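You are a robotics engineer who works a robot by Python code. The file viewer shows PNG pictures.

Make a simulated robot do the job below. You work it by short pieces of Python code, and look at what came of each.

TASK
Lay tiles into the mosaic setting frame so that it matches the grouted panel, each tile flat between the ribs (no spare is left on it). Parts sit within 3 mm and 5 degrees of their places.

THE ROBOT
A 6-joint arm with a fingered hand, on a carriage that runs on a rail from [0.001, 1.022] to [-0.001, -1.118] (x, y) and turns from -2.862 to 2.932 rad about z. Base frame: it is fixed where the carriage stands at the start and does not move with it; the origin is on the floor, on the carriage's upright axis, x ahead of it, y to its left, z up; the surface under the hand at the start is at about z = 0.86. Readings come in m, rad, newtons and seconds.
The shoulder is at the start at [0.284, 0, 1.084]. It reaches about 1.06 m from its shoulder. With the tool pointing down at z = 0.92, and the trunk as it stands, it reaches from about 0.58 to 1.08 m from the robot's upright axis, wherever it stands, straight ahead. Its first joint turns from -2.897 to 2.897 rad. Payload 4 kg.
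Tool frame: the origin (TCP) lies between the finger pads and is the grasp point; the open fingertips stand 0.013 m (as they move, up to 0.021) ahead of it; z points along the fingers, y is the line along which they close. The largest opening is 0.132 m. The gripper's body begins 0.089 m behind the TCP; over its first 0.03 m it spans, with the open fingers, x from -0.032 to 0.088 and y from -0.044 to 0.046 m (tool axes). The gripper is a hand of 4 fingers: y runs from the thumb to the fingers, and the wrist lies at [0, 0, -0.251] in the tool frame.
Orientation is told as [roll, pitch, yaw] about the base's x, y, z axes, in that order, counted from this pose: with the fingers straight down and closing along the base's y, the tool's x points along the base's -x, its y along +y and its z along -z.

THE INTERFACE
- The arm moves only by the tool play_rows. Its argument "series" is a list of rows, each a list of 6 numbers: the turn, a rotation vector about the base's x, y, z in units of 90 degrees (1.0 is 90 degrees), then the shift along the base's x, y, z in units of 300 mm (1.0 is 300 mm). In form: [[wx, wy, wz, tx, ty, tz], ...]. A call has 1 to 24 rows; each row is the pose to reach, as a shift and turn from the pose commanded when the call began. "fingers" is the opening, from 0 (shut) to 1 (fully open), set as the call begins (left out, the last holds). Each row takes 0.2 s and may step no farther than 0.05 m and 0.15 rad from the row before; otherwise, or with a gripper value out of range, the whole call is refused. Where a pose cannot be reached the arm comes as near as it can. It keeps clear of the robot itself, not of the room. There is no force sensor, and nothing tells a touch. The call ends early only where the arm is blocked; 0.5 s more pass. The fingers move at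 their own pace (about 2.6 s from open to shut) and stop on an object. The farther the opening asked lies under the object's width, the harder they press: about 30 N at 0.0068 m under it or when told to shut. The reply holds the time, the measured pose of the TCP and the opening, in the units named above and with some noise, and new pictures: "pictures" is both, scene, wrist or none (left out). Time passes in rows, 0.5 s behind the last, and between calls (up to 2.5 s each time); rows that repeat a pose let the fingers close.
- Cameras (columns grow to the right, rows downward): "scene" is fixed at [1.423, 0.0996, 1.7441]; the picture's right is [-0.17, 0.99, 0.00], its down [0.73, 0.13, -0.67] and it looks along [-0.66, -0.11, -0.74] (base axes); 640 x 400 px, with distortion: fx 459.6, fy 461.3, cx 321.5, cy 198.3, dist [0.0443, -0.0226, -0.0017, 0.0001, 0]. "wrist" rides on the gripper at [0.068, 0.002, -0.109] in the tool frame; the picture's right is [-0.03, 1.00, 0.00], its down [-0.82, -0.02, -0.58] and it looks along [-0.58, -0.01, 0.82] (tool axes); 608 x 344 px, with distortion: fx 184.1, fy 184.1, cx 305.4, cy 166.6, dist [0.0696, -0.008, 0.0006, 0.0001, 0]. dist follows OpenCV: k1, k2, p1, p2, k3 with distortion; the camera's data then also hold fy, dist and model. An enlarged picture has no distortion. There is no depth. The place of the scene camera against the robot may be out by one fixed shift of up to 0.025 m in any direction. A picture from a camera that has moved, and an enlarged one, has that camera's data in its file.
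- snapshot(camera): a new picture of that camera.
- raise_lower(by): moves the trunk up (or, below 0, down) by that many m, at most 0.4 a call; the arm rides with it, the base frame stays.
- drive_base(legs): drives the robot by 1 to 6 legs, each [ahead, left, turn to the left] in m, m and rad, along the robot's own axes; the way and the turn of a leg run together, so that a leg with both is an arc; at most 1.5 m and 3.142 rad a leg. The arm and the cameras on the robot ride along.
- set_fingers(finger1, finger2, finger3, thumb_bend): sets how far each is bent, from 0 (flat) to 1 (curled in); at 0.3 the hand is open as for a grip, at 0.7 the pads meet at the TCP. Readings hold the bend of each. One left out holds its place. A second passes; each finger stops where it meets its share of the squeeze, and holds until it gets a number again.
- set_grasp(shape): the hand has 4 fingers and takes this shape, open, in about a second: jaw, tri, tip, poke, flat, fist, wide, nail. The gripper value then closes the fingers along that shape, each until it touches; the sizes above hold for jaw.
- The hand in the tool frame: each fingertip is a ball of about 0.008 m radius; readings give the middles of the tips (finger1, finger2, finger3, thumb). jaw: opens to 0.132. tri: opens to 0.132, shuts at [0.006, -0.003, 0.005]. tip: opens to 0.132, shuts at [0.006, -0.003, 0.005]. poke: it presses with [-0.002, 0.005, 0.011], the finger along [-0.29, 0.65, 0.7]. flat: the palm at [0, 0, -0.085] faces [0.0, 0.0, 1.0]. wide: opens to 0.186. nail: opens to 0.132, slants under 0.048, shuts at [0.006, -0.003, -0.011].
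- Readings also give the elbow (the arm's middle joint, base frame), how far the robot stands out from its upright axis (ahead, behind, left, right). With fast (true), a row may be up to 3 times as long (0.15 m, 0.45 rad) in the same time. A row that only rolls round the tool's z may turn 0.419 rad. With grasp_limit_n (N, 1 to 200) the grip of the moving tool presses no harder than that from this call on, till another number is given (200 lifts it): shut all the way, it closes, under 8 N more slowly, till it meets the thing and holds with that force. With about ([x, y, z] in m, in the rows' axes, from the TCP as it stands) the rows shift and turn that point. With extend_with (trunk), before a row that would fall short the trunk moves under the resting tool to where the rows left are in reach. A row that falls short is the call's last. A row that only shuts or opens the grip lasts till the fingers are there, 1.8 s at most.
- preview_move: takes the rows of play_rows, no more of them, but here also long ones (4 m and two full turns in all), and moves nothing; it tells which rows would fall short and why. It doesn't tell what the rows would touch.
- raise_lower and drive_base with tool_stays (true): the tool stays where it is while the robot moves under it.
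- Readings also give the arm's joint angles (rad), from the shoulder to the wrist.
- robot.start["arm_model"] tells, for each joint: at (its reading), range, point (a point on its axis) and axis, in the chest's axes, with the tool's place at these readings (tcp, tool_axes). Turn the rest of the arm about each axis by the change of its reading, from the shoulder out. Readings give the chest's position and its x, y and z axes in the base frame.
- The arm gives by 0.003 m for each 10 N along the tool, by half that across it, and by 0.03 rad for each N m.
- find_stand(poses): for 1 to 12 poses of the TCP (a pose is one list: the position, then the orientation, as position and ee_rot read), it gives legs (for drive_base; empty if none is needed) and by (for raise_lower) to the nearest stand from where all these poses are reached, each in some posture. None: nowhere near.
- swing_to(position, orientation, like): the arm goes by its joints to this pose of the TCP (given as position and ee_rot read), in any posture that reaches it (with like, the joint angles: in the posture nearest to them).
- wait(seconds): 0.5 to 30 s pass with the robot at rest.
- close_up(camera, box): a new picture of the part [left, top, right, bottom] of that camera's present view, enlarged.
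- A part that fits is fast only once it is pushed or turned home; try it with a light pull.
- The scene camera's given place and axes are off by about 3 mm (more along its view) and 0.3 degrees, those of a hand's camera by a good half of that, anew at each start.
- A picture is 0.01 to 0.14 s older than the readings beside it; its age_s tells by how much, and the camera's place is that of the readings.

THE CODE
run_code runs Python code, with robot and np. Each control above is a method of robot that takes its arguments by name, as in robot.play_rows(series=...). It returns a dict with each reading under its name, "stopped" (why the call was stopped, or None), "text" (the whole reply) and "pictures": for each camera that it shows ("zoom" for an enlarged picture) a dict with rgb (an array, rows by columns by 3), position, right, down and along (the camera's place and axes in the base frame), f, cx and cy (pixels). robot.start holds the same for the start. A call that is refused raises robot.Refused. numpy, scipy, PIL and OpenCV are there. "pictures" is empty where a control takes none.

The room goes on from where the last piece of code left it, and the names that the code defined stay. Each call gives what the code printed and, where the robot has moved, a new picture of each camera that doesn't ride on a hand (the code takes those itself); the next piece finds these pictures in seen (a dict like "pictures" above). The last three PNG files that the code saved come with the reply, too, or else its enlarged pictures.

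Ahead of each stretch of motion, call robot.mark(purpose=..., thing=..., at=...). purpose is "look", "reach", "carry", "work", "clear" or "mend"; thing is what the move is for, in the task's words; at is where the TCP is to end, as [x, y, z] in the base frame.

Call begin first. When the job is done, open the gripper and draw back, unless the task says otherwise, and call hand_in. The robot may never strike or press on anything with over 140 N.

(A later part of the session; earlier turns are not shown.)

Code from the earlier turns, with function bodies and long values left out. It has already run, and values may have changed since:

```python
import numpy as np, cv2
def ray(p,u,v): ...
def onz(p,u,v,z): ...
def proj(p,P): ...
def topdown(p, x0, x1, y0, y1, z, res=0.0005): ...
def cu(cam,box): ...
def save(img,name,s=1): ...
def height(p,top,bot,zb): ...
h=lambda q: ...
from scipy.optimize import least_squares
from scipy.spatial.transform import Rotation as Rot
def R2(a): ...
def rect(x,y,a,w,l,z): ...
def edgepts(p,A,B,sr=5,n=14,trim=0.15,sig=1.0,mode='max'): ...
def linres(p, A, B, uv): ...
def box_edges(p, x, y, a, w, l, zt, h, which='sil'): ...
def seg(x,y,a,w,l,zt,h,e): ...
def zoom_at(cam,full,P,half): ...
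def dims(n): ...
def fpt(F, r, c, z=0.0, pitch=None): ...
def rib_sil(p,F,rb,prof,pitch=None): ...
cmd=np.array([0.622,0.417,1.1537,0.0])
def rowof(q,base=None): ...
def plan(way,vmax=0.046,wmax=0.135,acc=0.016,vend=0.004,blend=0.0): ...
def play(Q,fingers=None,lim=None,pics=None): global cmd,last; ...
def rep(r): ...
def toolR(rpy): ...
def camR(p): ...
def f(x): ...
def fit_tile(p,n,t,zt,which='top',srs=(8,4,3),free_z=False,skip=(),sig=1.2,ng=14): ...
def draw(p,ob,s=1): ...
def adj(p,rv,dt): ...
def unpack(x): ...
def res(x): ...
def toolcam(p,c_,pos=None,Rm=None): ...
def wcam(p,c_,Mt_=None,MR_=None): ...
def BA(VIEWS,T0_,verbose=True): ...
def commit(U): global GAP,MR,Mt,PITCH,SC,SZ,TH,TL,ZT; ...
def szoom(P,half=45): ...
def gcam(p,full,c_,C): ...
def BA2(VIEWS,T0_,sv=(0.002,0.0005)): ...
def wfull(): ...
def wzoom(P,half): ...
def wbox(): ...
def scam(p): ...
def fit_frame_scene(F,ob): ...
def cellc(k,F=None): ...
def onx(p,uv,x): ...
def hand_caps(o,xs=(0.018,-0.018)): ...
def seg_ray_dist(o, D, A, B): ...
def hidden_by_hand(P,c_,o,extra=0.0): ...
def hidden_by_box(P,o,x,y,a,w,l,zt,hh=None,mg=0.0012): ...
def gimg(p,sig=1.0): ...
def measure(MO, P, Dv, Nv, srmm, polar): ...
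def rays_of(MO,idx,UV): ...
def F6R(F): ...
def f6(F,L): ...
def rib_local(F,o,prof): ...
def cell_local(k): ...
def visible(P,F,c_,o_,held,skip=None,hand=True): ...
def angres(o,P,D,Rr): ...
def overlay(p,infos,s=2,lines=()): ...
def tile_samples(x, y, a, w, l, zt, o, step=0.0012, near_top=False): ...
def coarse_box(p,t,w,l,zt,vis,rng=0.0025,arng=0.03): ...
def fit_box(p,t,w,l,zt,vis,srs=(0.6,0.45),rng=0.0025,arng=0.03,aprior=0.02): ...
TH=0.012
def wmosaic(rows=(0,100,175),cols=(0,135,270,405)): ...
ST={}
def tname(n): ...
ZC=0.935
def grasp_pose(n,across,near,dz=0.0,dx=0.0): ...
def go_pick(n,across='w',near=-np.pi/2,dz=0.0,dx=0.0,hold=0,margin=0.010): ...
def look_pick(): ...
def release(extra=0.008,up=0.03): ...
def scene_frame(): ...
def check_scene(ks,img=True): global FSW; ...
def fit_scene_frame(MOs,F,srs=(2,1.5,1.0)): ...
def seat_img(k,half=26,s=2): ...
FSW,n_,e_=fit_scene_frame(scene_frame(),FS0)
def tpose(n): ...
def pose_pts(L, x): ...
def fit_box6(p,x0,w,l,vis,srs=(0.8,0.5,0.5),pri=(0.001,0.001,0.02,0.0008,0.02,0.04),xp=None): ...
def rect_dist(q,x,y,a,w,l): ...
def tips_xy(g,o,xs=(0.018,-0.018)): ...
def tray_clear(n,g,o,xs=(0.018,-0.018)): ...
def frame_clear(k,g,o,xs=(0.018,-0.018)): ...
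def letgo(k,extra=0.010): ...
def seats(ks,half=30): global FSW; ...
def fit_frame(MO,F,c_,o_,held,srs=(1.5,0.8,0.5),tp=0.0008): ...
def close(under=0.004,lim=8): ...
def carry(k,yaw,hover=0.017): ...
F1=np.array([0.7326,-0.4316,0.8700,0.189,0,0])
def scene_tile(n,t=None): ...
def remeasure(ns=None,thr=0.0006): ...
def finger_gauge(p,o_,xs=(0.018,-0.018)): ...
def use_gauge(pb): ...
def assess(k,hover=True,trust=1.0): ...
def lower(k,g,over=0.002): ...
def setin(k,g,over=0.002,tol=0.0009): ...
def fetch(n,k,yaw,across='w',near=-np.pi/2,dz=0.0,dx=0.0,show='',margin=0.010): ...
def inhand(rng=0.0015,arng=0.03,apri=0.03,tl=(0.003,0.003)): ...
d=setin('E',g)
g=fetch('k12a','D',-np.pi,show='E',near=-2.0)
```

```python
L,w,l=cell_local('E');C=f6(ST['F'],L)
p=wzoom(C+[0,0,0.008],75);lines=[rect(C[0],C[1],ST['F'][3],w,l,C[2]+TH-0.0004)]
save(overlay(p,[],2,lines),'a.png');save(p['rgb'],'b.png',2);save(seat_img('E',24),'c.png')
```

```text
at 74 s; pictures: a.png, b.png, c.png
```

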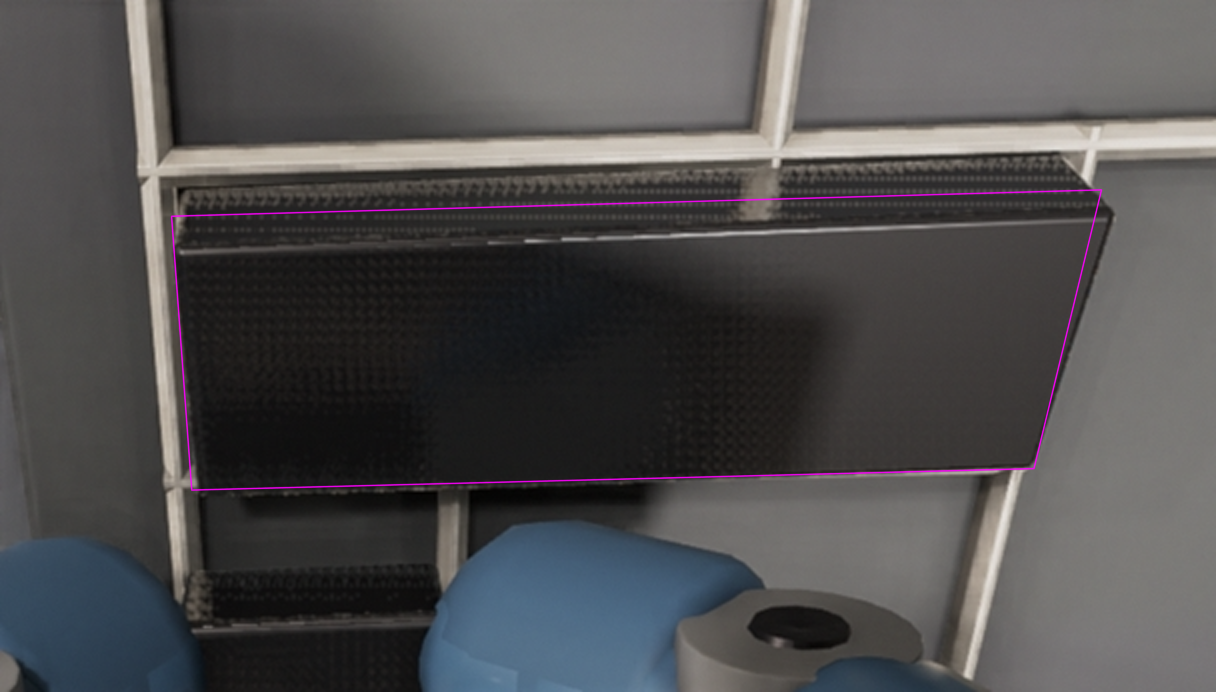

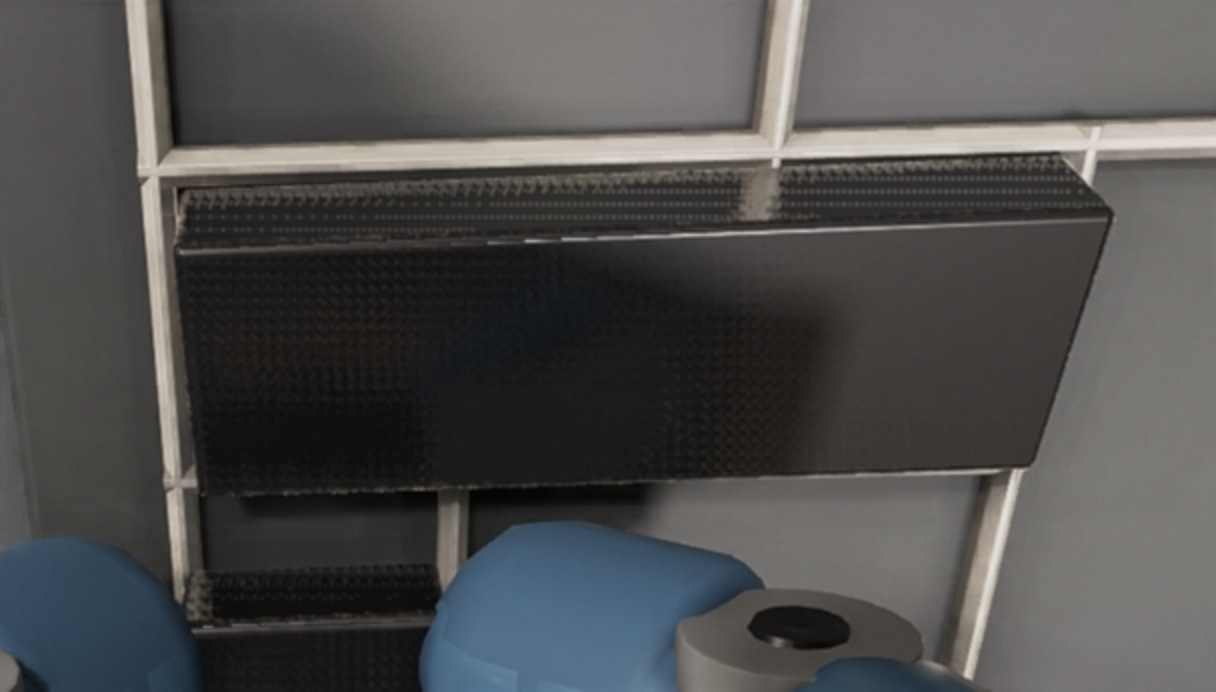

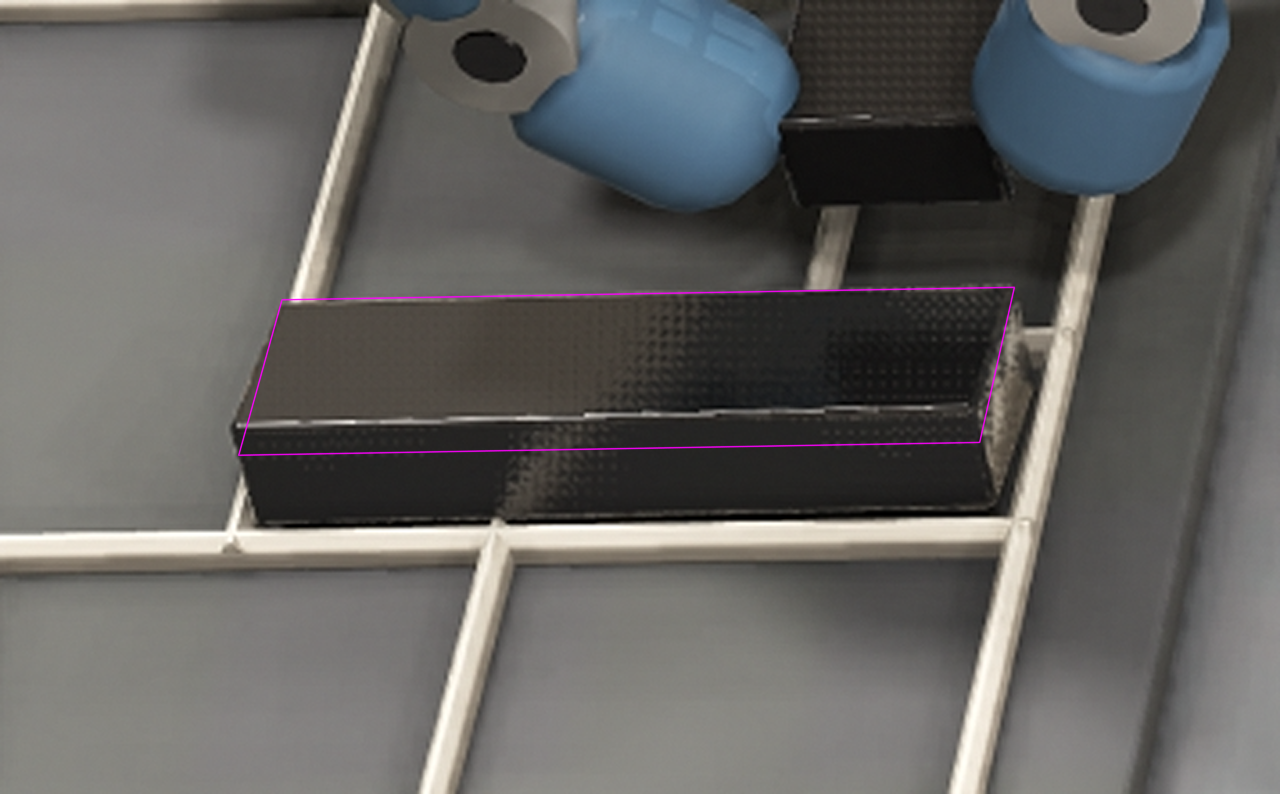

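```python
pw=p;L,w,l=cell_local('E');ps=szoom(f6(FSW,L)+[0,0,0.008],24);Fw=ST['F']
def boxpts(x,S):
    Rm=Rot.from_rotvec(x[3:]).as_matrix();return (np.array(S)*[w/2-0.0003,l/2-0.0003,TH/2-0.0003])@Rm.T+L+[0,0,TH/2]+x[:3]
Sw=[(1,1,1),(1,-1,1),(-1,-1,1),(-1,1,1),(1,1,-1),(1,-1,-1)];Uw=h([(177,251),(1113,215),(1034,465),(200,494),(180,188),(1062,153)])
Ss=[(-1,-1,1),(-1,1,1),(1,1,1),(1,-1,1),(1,-1,-1),(1,1,-1)];Us=h([(283,301),(1014,291),(974,403),(235,426),(257,524),(992,508)])
s=least_squares(lambda x:np.r_[(proj(pw,f6(Fw,boxpts(x,Sw)))-Uw).ravel(),(proj(ps,f6(FSW,boxpts(x,Ss)))-Us).ravel()],np.zeros(6),x_scale=1e-3)
print(s.x[:3]*1000,np.degrees(s.x[3:]),np.std(s.fun))
print(((boxpts(s.x,[(1,1,-1),(1,-1,-1),(-1,1,-1),(-1,-1,-1),(1,1,1),(1,-1,1),(-1,1,1),(-1,-1,1)])-L)*1000).round(1))
xE=s.x
g2,d,da=lower('D',g,0.0045);save(ST['img'],'a.png')
```

```text
[ 0.37162348 -0.16353265  1.30554522] [ -0.08597904 -12.76290427   0.61993193] 1.177157080377969
[[ 11.2  35.1   3.9]
 [ 12.  -35.3   4.1]
 [ -8.7  34.9  -0.6]
 [ -7.9 -35.5  -0.4]
 [  8.7  35.1  15. ]
 [  9.4 -35.2  15.2]
 [-11.2  34.9  10.5]
 [-10.5 -35.5  10.7]]
  low open 0.0211 tips z [4.2, 5.0, 5.4, 4.0] err [ 0.5  0.4 -0.7]
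  D cell vs nominal [ 0.6 -0.1  0.6] F [-6.1, 0.3, -1.0] 121 0.17 | need mm [0.07 0.01] deg -0.09 over floor 3.8
at 75 s; pictures: scene, a.png
```

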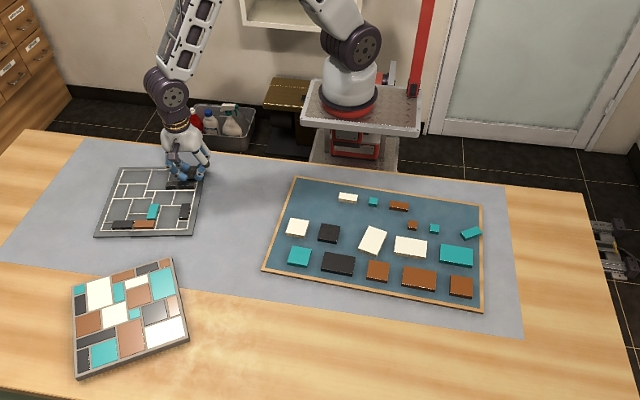

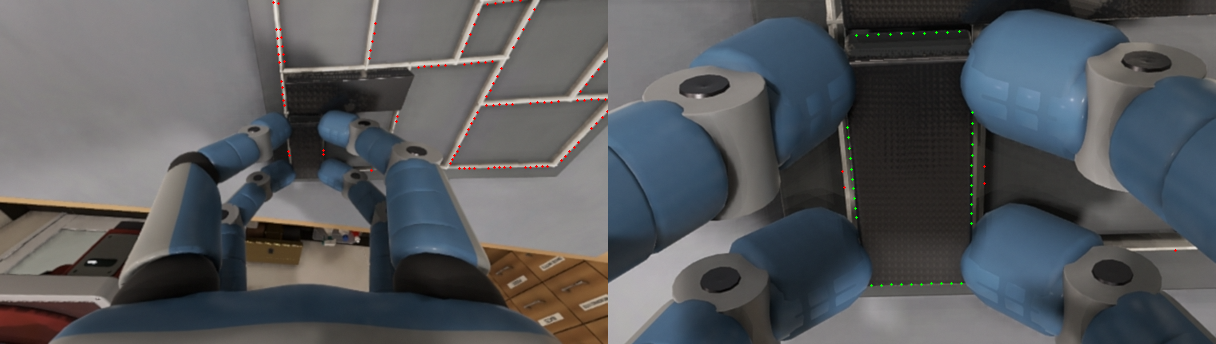

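```python
g=cmd.copy();g[2]-=0.002;play([cmd+[0,0,-0.0012,0],g]);letgo('D')
def flocal(k,dr,dc,z,yaw):
    C=f6(F1,cell_local(k)[0]+[dr,dc,0]);return np.array([C[0],C[1],z,F1[3]+yaw])
a=flocal('E',-0.003,-0.0125,0.8878,-np.pi/2)
robot.mark(purpose='mend',thing='black 1x3 tile',at=[float(v) for v in a[:3]])
up=cmd.copy();up[2]=0.912;ov=a.copy();ov[2]=0.912
r=play(plan([up,ov,a],blend=0.012,acc=0.010,vend=0.002));rep(r)
F,_,i1=fit_frame(wmosaic(),F1,cmd,0.031,None);print(((f6(F,cell_local('E')[0])-f6(F1,cell_local('E')[0]))*1000).round(2),i1['n'],i1['med'])
save(wbox()['rgb'],'a.png',2);save(seats('DE'),'b.png')
```

```text
t 81.3 err mm [-0.8  0.5 -0. ] rot [-0.004   0.     -0.0022] open 0.0332 tips [[17.0, 22.7, 5.6], [-18.4, 23.9, 5.4], [-18.8, -23.0, 5.0], [17.5, -23.9, 4.8]]
[ 0.79  0.18 -0.14] 233 0.1982637540678331
frame moved [-0.03  0.07  0.04] 267
at 81 s; pictures: scene, a.png, b.png
```

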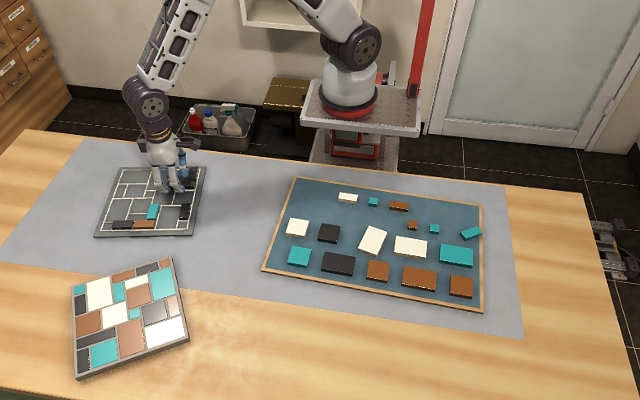

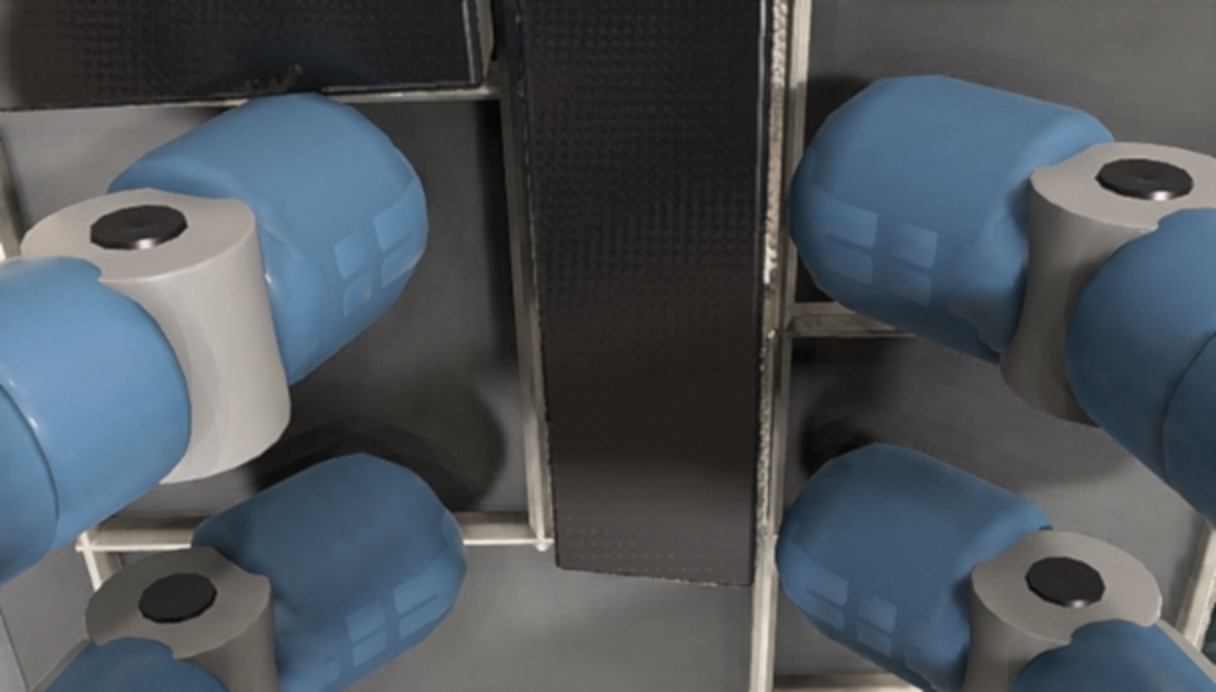

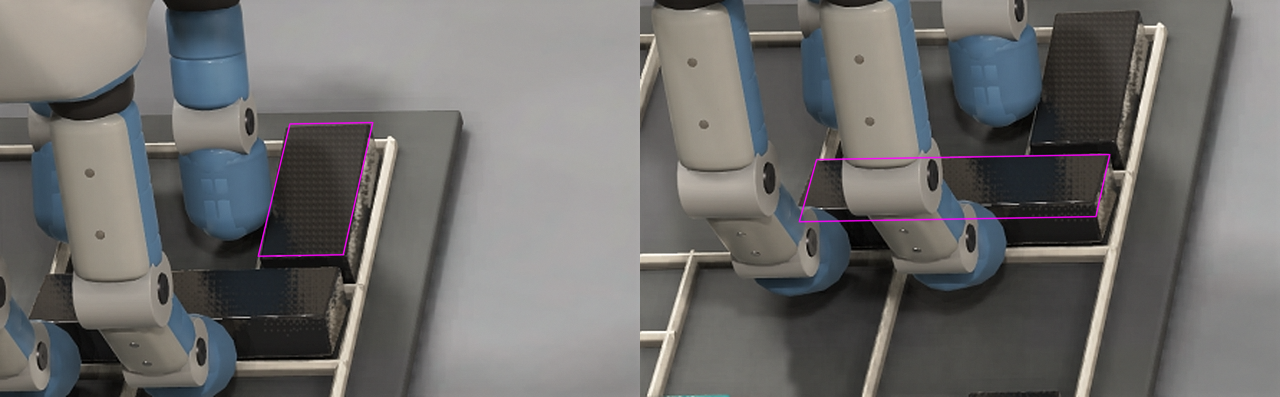

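```python
u=np.r_[R2(F1[3])@[1,0],0,0];c0=cmd.copy()
r=play([c0-u*0.0015,c0-u*0.003,c0-u*0.004,c0-u*0.004,c0-u*0.002+[0,0,0.001,0],c0+[0,0,0.003,0]]);rep(r)
save(wbox()['rgb'],'a.png',2);save(seats('E'),'b.png',1.5)
```

```text
t 83.0 err mm [-0.3 -0.   0.3] rot [-0.002   0.     -0.0022] open 0.0302 tips [[18.4, 23.3, 5.2], [-17.8, 23.7, 5.9], [-18.8, -23.0, 5.0], [17.1, -24.0, 5.6]]
frame moved [-0.03  0.06  0.08] 269
at 83 s; pictures: scene, a.png, b.png
```

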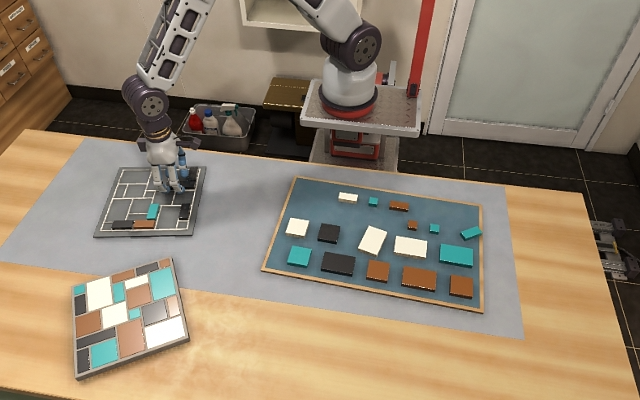

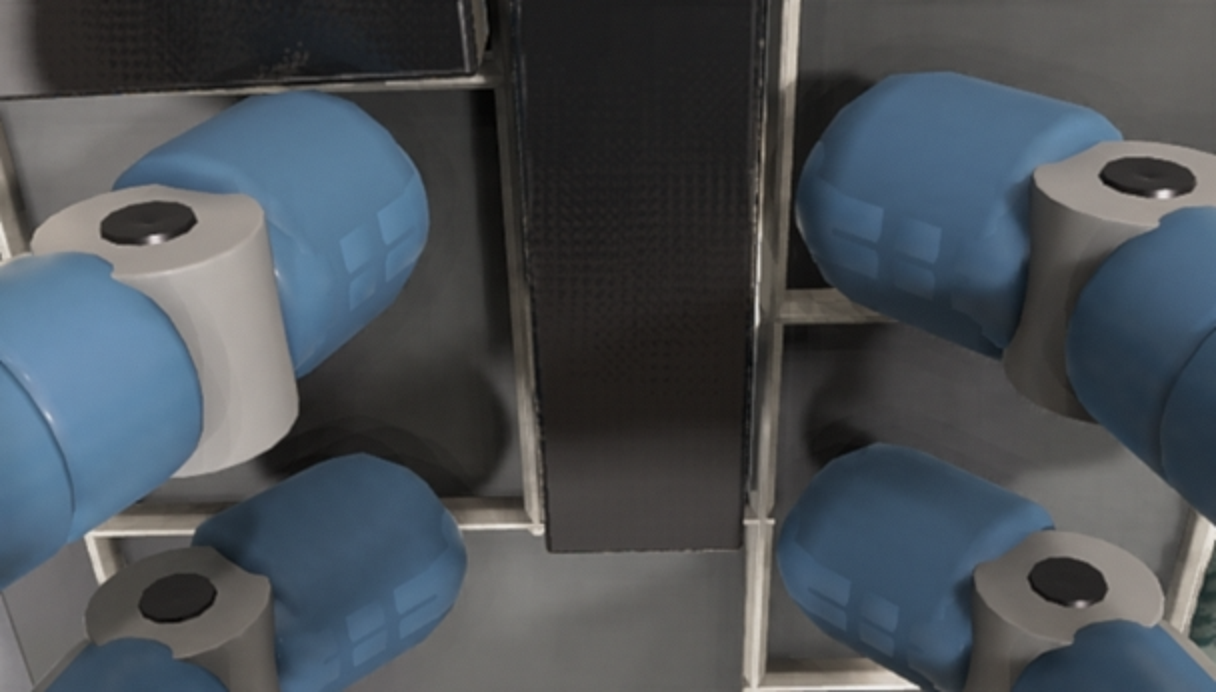

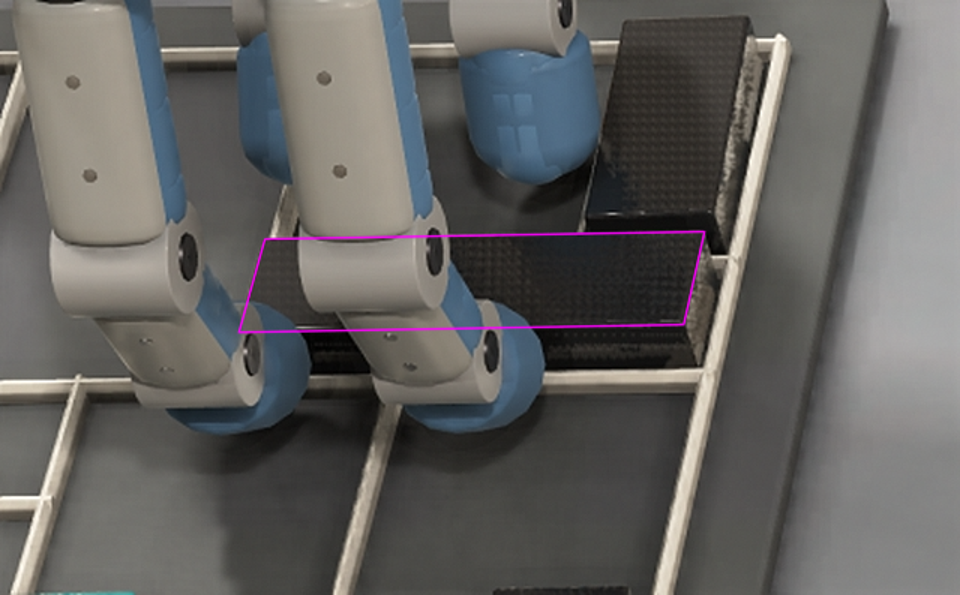

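```python
def carry(k,yaw,hover=0.0062):
    C=f6(F1,cell_local(k)[0]);yaw=F1[3]+yaw-(ST['off'][2]-np.round(ST['off'][2]/(np.pi/2))*np.pi/2)
    xy=C[:2]-R2(yaw)@ST['off'][:2];zp=C[2]+TH-ST['hz'];g=np.array([xy[0],xy[1],zp+hover,yaw])
    robot.mark(purpose='carry',thing=tname(ST['n']),at=[float(xy[0]),float(xy[1]),float(zp+0.002)])
    up=cmd.copy();up[2]=ZC;ov=g.copy();ov[2]=ZC+0.004;pre=g.copy();pre[2]=zp+0.022
    Q=list(plan([up,ov,pre],blend=0.02,acc=0.013,vend=0.008))
    n=2 if hover>0.009 else 3
    Q+=[pre+(g-pre)*s_ for s_ in({2:(0.6,1),3:(0.45,0.8,1)}[n])]
    r=play(Q);print('  hover open',r['opening'],'err',((np.array(r['position'])-cmd[:3])*1000).round(1))
    return assess(k)
def fetch(n,k,yaw,across='w',near=-np.pi/2,dz=0.0,dx=0.0,show='',margin=0.010,hover=0.0062):
    w,l=dims(n);cl=tray_clear(n,grasp_pose(n,across,near,dz,dx),(w if across=='w' else l)+margin);print('tray clearance',cl);assert cl[0]>8.5
    go_pick(n,across,near,dz,dx,margin=margin)
    if show: save(seats(show),'a.png')
    assert abs(ST['off'][0]-dx)<0.0025 and abs(ST['off'][1])<0.0025
    close();C=f6(F1,cell_local(k)[0]);gg=np.r_[C[:2]-R2(F1[3]+yaw)@ST['off'][:2],0,F1[3]+yaw];fc=frame_clear(k,gg,ST['o']),frame_clear(k,gg,ST['wid']+0.01);print('  frame clearance',fc)
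    assert hover>0.009 or fc[0][0]>7.5
    g,d,da=carry(k,yaw,hover);save(np.hstack([ST['imgc'][:344],ST['img']]),'b.png')
    return g
def setin(k,g,over=0.0012):
    g=g.copy();g[2]+=over;a=g.copy();a[2]=cmd[2]-0.0006;b=g.copy();b[2]=(a[2]+g[2])/2
    r=play([a,b,g]);print('  low open',r['opening'],'tips z',[round(t[2]*1000,1) for t in r['fingertips']])
    g2,d,da=assess(k,hover=False);save(ST['img'],'c.png');return d
remeasure(['w23a'])
g=fetch('w23a','A',-np.pi/2,near=-0.3,dz=0.002,show='DE')
```

```text
tray clearance (np.float64(12.1), 'w23b')
pick w23a open 0.0548 off [  0.37   0.33 -89.95] {0: (58, -0.15), 1: (37, -0.37), 2: (58, -0.05), 3: (33, -0.2)} tips z [6.5, 4.5, 4.7, 5.7]
frame moved [-0.    0.04  0.04] 298
  closed 0.0423 [[18.5, 30.4, 5.8], [-18.1, 29.9, 3.8], [-17.7, -30.2, 5.0], [18.1, -30.1, 6.0]]
  in hand [0.27, 0.26, -89.98] hz -4.7 tilt [-0.2 -0.1] {0: (30, -0.04), 1: (37, -0.28), 2: (31, -0.06), 3: (35, -0.2)} 0.028
  frame clearance ((np.float64(71.2), 'E'), (np.float64(71.2), 'E'))
  hover open 0.0433 err [ 0.5 -0.6  0.2]
  gauge y -0.05 turn -0.25 gaps [42.6 42.6] True | edges 0.26 0.02
  A cell vs nominal [-0.4  0.7 -0.3] F [-9.8, -0.7, -0.7] 141 0.41 | need mm [-0.27  0.74] deg -0.42 over floor 6.5
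at 93 s; pictures: scene, a.png, b.png
```

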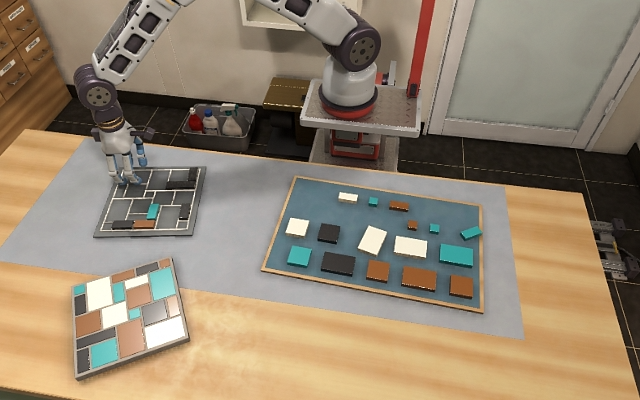

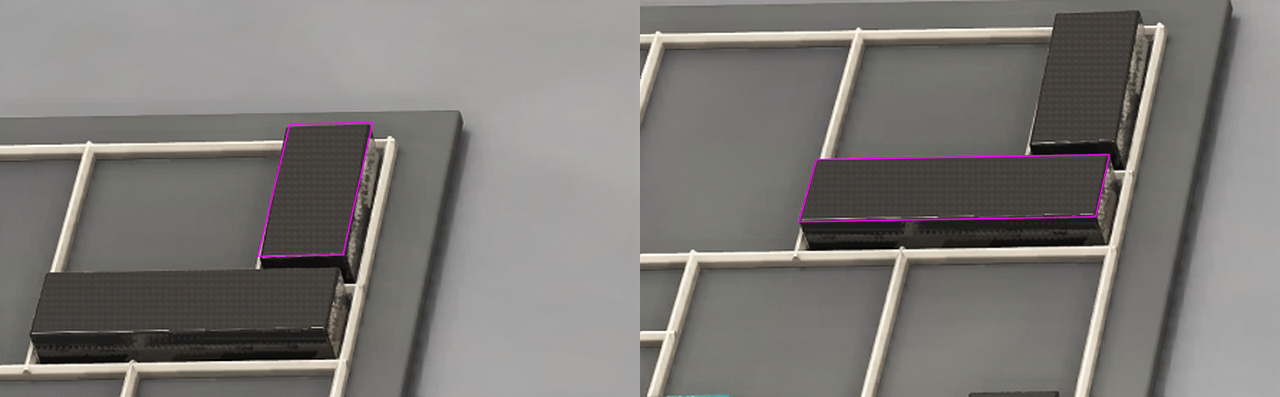

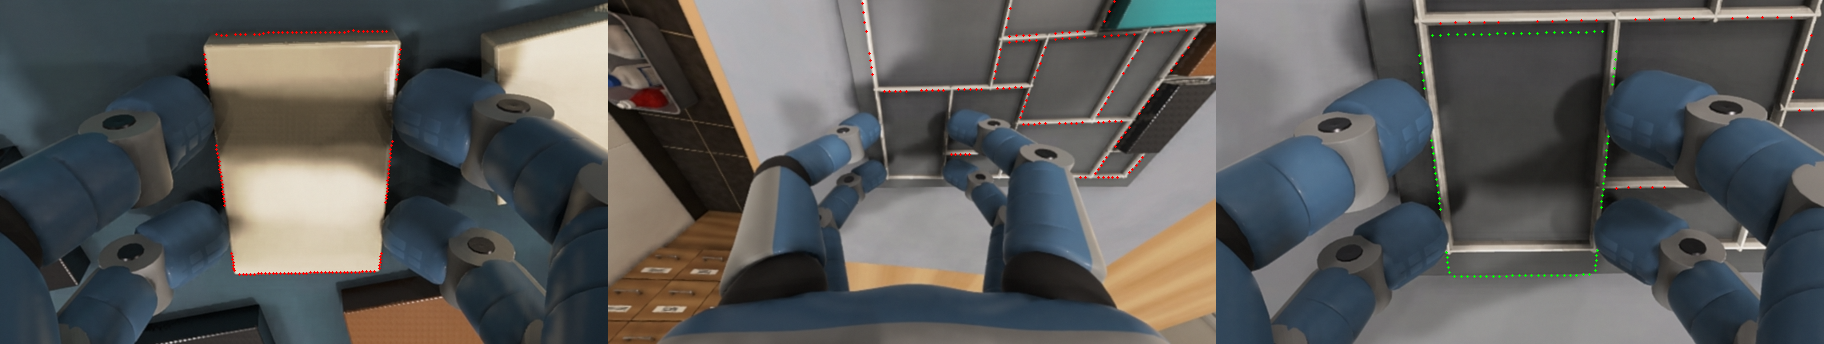

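```python
ST['n']=None;remeasure();save(ST['imgc'],'a.png',2)
print(last['text'])
for n,ac,nr,dx in(('t11a','l',0,0.018),('b11','w',-np.pi/2,0.018),('t11b','w',-np.pi/2,0.018),('w23b','l',0,0),('w22','w',-np.pi/2,0),('b23','w',-np.pi/2,0.0125)):
    wd=dims(n)[0 if ac=='w' else 1];g_=grasp_pose(n,ac,nr,0,dx);print(n,np.degrees(g_[3]).round(1),tray_clear(n,g_,wd+0.01),tray_clear(n,g_,wd-0.007))
```

```text
moved t11b [-0.15 -0.04  0.62] 0.52
t: 92.5
position: [0.6709, -0.5075, 0.8931]
ee_rot: [-0.003, 0.0, -1.375]
opening: 0.0433
shape: jaw
bend: [0.57, 0.57, 0.57, 0.57]
fingertips: [[0.0186, 0.0289, 0.0045], [-0.0176, 0.0288, 0.0054], [-0.0178, -0.0281, 0.0051], [0.0176, -0.0289, 0.0043]]
joint angles: [0.918, 0.777, 0.0, 1.501, -0.003, 0.864, -1.108]
elbow: [0.4803, -0.2586, 1.3595]
joints allow a turn about the tool's z of: [4.014, -1.92]
trunk travel left (down, up): [-0.4, 0.228]
robot x, y, heading: [0.0015, 0.0036, 0.002]
stands out: [0.739, 0.3, 1.252, 1.348]
chest position: [0.2836, -0.0018, 1.0848]
chest axes: [[1.0, 0.0, 0.0], [0.0, 1.0, 0.0], [0.0, 0.0, 1.0]]
t11a -2.4 (np.float64(17.0), 'b12a') (np.float64(25.5), 'b12a')
b11 -92.8 (np.float64(18.7), 'w23b') (np.float64(27.2), 'w23b')
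t11b -92.8 (np.float64(13.6), 'b11') (np.float64(6.2), 'b11')
w23b -2.8 (np.float64(10.4), 'w23a') (np.float64(18.7), 'w23a')
w22 -92.9 (np.float64(18.9), 't22') (np.float64(27.4), 't22')
b23 -92.8 (np.float64(19.1), 'w23b') (np.float64(27.6), 'w23b')
at 93 s; pictures: a.png
```

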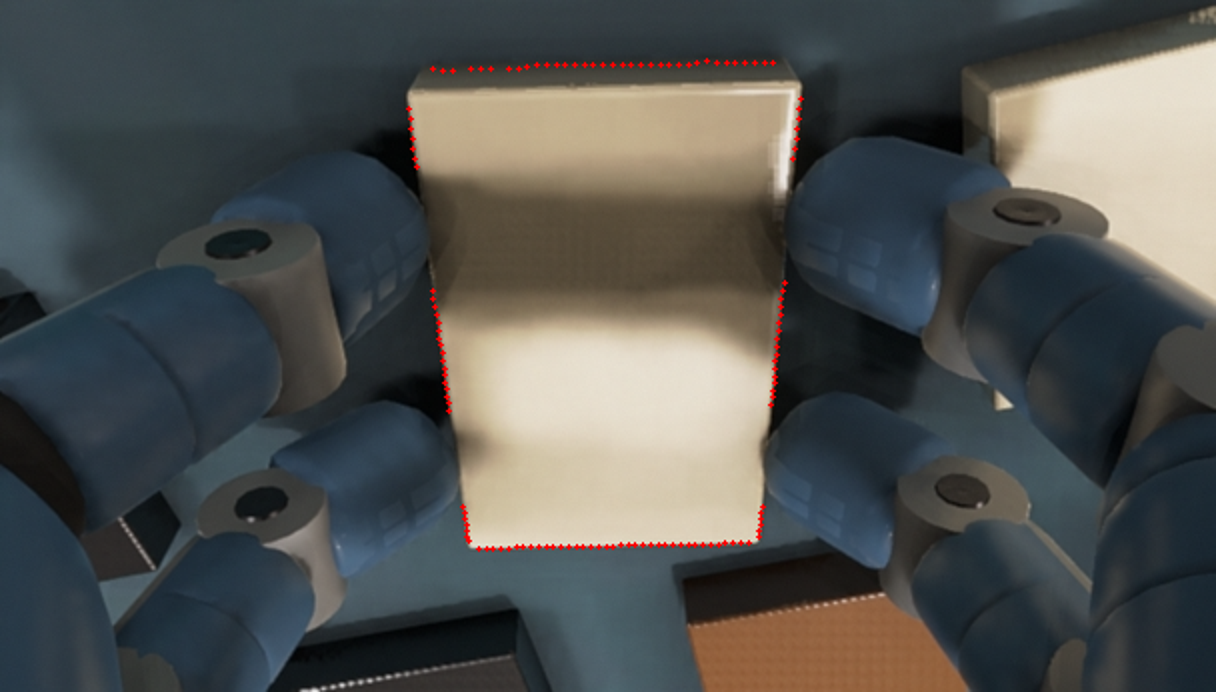

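```python
def use_gauge(pb):
    if ST.get('tip'):
        fg=finger_gauge(pb,0.017,xs=(0.018,));c=fg.mean();gp=float(np.diff(fg)[0,0]);print('  gauge y',round(c*1000,2),'gap',round(gp*1000,1),'| edges',round(ST['off'][1]*1000,2))
        if abs(gp-0.0165)<0.0025: ST['off'][1]=0.5*ST['off'][1]+0.5*c
        return
    o=ST['wid']-0.0045;fg=finger_gauge(pb,o);c=fg.mean(1);gp=np.diff(fg,axis=1).ravel();base=np.round(ST['off'][2]/(np.pi/2))*np.pi/2
    ya=-(c[0]-c[1])/0.036;ok=np.all(np.abs(gp-o)<0.0025) and abs(gp[0]-gp[1])<0.0015
    y0=c.mean()+ya*ST['off'][0]
    print('  gauge y',round(y0*1000,2),'turn',round(np.degrees(ya),2),'gaps',(gp*1000).round(1),ok,'| edges',round(ST['off'][1]*1000,2),round(np.degrees(ST['off'][2]-base),2))
    if ok: ST['off'][1]=0.35*ST['off'][1]+0.65*y0;ST['off'][2]=0.35*ST['off'][2]+0.65*(base+ya)
def close(under=0.007,lim=9):
    r=play([cmd],fingers=(ST['wid']-under)/0.132,lim=lim);ST['o']=ST['wid']-0.0045;ST['off'][1]=0.0
    print('  closed',r['opening'],np.round(np.array(r['fingertips'])*1000,1).tolist())
    pb,i2=inhand(0.002,0.03);ST['imgc']=overlay(pb,[i2],1);ST['offc']=ST['off'].copy();ST['hzc']=ST['hz']
def lift_check(up=0.03):
    pg=wbox() if ST['wid']<0.03 and ST['l']<0.05 else wcam(cu('wrist',[195,80,415,204.5]),cmd)
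    robot.mark(purpose='carry',thing=tname(ST['n']),at=[float(cmd[0]),float(cmd[1]),float(cmd[2]+up)])
    r=play(plan([cmd+[0,0,up,0]],acc=0.007,vend=0.01));print('  lifted',r['opening'],np.round(np.array(r['fingertips'])*1000,1).tolist())
    p=wbox() if ST['wid']<0.03 and ST['l']<0.05 else wcam(cu('wrist',[195,80,415,204.5]),cmd)
    save(np.vstack([pg['rgb'],p['rgb']]),'c.png',1.5)
go_pick('t11a','l',0,0,0.018);ST['tip']=True
assert abs(ST['off'][0]+0.018)<0.002 and abs(ST['off'][1])<0.002
close(0.006,8);save(ST['imgc'],'b.png',1.5);lift_check()
```

```text
pick t11a open 0.0313 off [-18.43  -0.77  -0.35] {0: (16, -0.14), 1: (8, -0.08), 2: (14, -0.15), 3: (16, -0.04)} tips z [5.6, 5.3, 5.6, 5.2]
  closed 0.0178 [[17.5, 16.3, 5.2], [-17.1, 7.0, 1.0], [-18.7, -5.9, 0.9], [18.4, -15.9, 5.2]]
  in hand [-18.11, -0.21, -0.01] hz -2.5 tilt [-0.1 -0. ] {0: (16, -0.13), 1: (3, -0.24), 2: (16, -0.13), 3: (2, -0.13)} 0.053
  lifted 0.017 [[17.5, 16.3, 5.2], [-18.0, 6.3, 2.1], [-18.7, -5.9, 0.9], [18.4, -15.9, 5.2]]
at 99 s; pictures: scene, b.png, c.png
```

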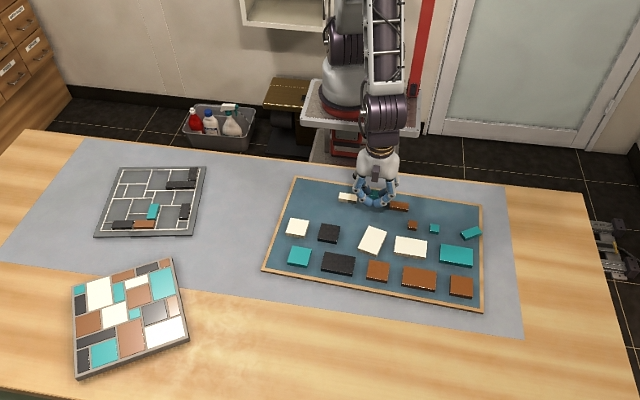

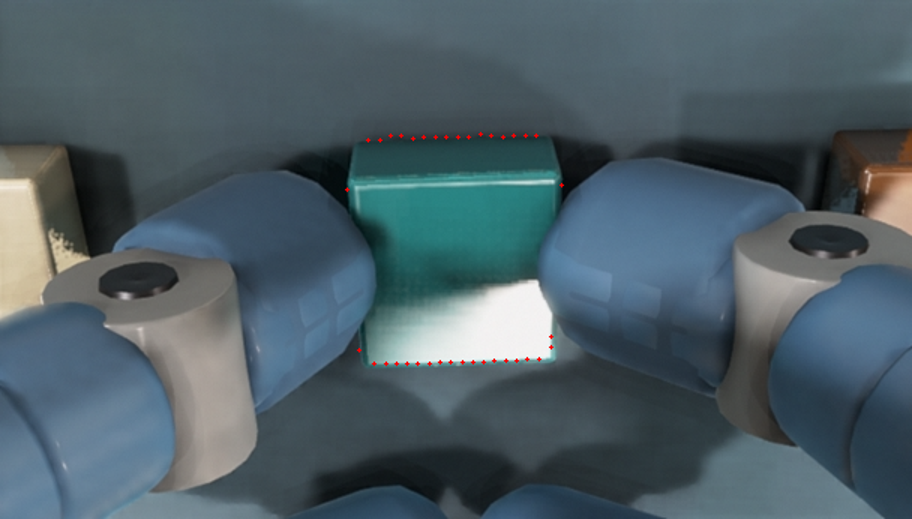

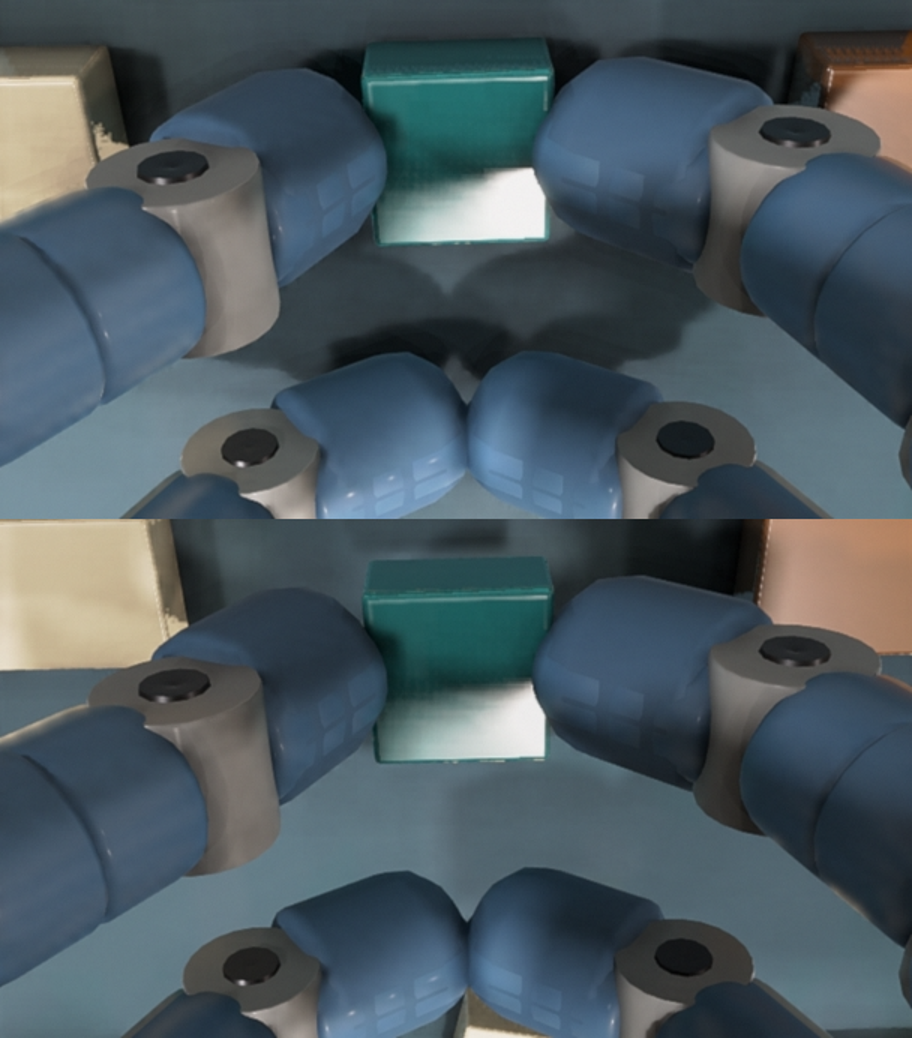

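```python
def carry(k,yaw,hover=0.0062):
    C=f6(F1,cell_local(k)[0]);yaw=F1[3]+yaw-(ST['off'][2]-np.round(ST['off'][2]/(np.pi/2))*np.pi/2)
    xy=C[:2]-R2(yaw)@ST['off'][:2];zp=C[2]+TH-ST['hz'];g=np.array([xy[0],xy[1],zp+hover,yaw])
    robot.mark(purpose='carry',thing=tname(ST['n']),at=[float(xy[0]),float(xy[1]),float(zp+0.002)])
    up=cmd.copy();up[2]=ZC;ov=g.copy();ov[2]=ZC+0.004;pre=g.copy();pre[2]=zp+0.022
    if cmd[2]>0.905: up[:2]+=0.03*(ov-up)[:2]/np.linalg.norm((ov-up)[:2])
    Q=list(plan([up,ov,pre],blend=0.02,acc=0.013,vend=0.008))
    Q+=[pre+(g-pre)*s_ for s_ in((0.6,1) if hover>0.009 else (0.45,0.8,1))]
    r=play(Q);print('  hover open',r['opening'],'err',((np.array(r['position'])-cmd[:3])*1000).round(1))
    return assess(k)
g,d,da=carry('Q',0);save(ST['img'],'b.png');save(wbox()['rgb'],'a.png',1.5)
```

```text
hover open 0.0166 err [-1.6 -0.8  0. ]
  Q cell vs nominal [ 0.9  0.3 -0.7] F [-2.7, 0.9, 0.0] 73 0.15 | need mm [0.95 0.32] deg -0.16 over floor 6.9
at 103 s; pictures: scene, b.png, a.png
```

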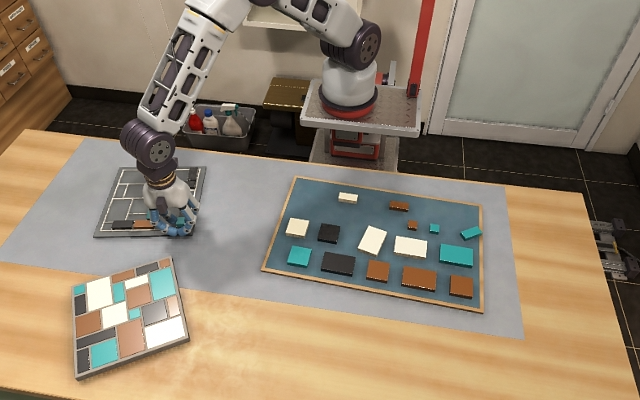

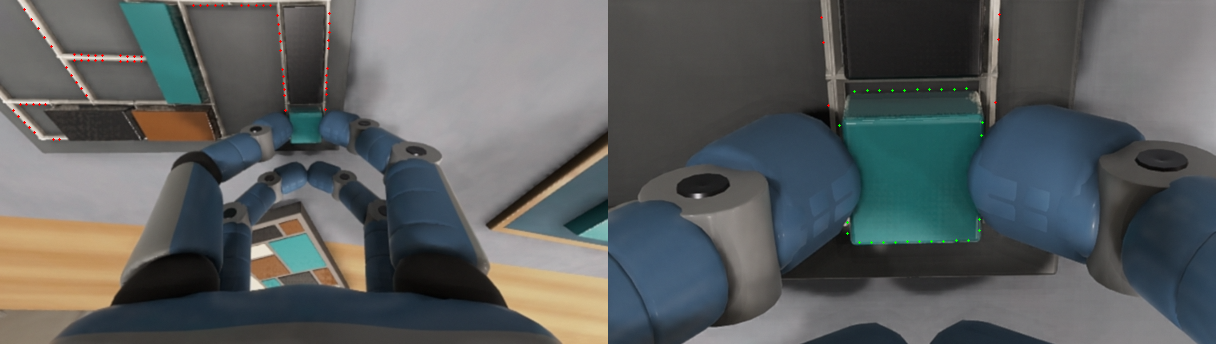

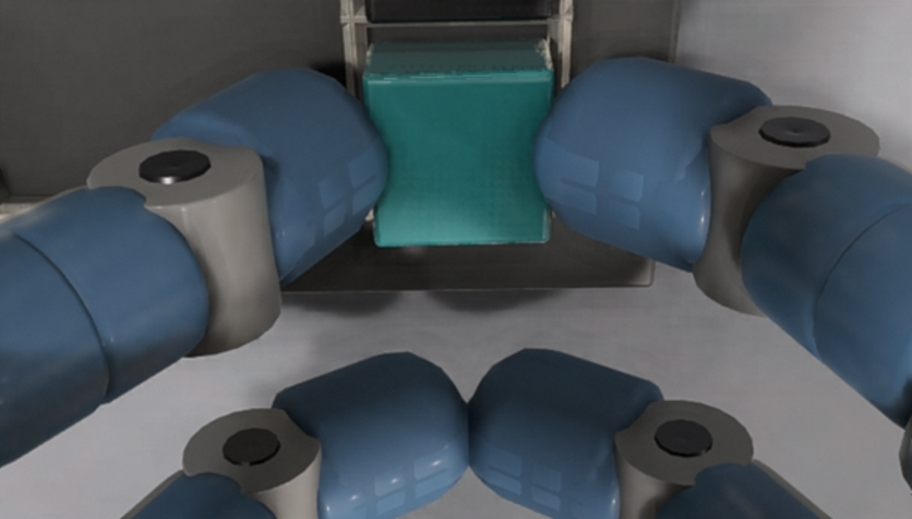

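```python
ST['off'][0]+=0.0002;g[:2]-=R2(cmd[3])@np.array([0.0002,0])
d=setin('Q',g,0.0018);save(wbox()['rgb'],'a.png',1.5)
# size of the frame's base plate, as an added feature
MO=wmosaic();F=ST['F'];o=MO[0]['position'];Rm=F6R(F)
for ax,sg in((0,1),(1,1),(1,-1)):
    ts=np.linspace(-0.105,0.105,60);L=np.zeros((60,3));L[:,ax]=sg*0.114;L[:,1-ax]=ts;L[:,2]=-0.0003;D=np.zeros((60,3));D[:,1-ax]=1;N=np.zeros((60,3));N[:,ax]=sg
    P=f6(F,L);m=visible(P,F,cmd,0.017,None);idx,UV,Gs=measure(MO,P[m],D[m]@Rm.T,N[m]@Rm.T,3,False);ok=(idx>=0)&(Gs>6)
    if ok.sum()>2:
        Rr=rays_of(MO,idx[ok],UV[ok])@Rm;ol=(o-F[:3])@Rm;X=ol+Rr*((-0.0003-ol[2])/Rr[:,2])[:,None];print(ax,sg,ok.sum(),np.percentile(X[:,ax]*1000,[20,50,80]).round(2))
```

```text
low open 0.0166 tips z [5.2, 2.1, 0.9, 5.2]
  Q cell vs nominal [ 0.2  0.4 -0.5] F [-5.6, 0.8, -0.0] 59 0.2 | need mm [-0.75  0.13] deg -0.17 over floor 1.6
0 1 37 [114.15 114.41 114.44]
1 1 11 [114.63 114.73 114.81]
1 -1 7 [-114.29 -114.23 -114.23]
at 104 s; pictures: scene, c.png, a.png
```

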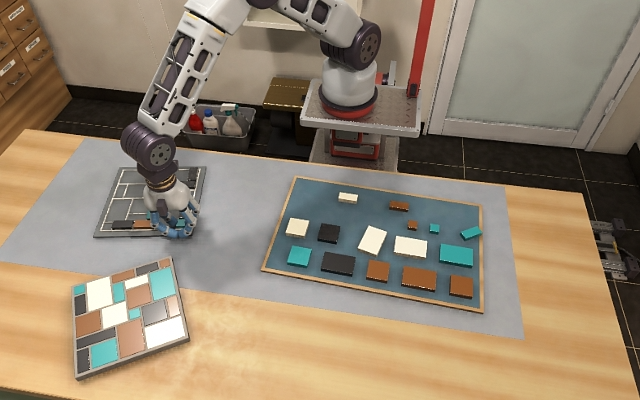

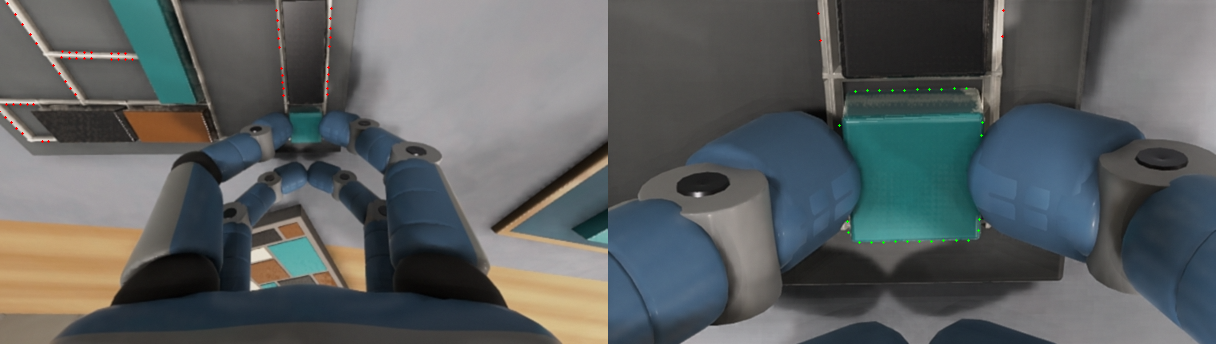

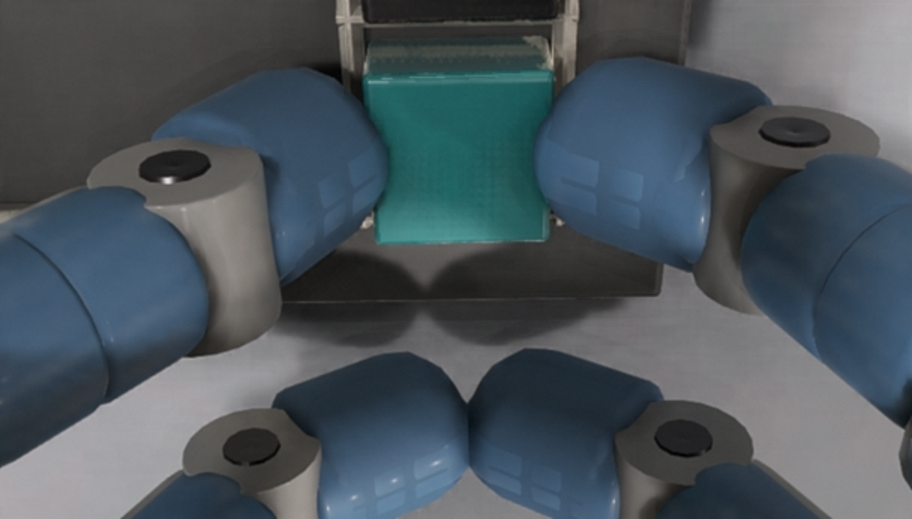

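```python
letgo('Q');go_pick('w23b','l',0);save(seats('Q'),'a.png')
assert abs(ST['off'][0])<0.002 and abs(ST['off'][1])<0.002
close(0.008,10);save(ST['imgc'],'b.png',1.5);lift_check()
```

```text
pick w23b open 0.0805 off [-0.07 -0.02 -0.12] {0: (32, -0.02), 1: (37, -0.03), 2: (58, -0.1), 3: (37, -0.02)} tips z [4.9, 6.3, 5.1, 5.1]
frame moved [0.   0.05 0.1 ] 282
  closed 0.0655 [[18.2, 41.7, 4.8], [-18.4, 41.6, 5.3], [-17.8, -41.4, 5.5], [17.3, -41.2, 5.6]]
  in hand [-0.15, 0.0, -0.15] hz -1.9 tilt [ 0.1 -0.1] {0: (45, -0.03), 1: (15, 0.06), 2: (56, -0.03), 3: (14, 0.05)} 0.02
  lifted 0.0656 [[18.2, 41.7, 4.8], [-18.4, 41.6, 5.3], [-17.8, -41.4, 5.5], [17.3, -41.2, 5.6]]
at 112 s; pictures: scene, a.png, b.png, c.png
```

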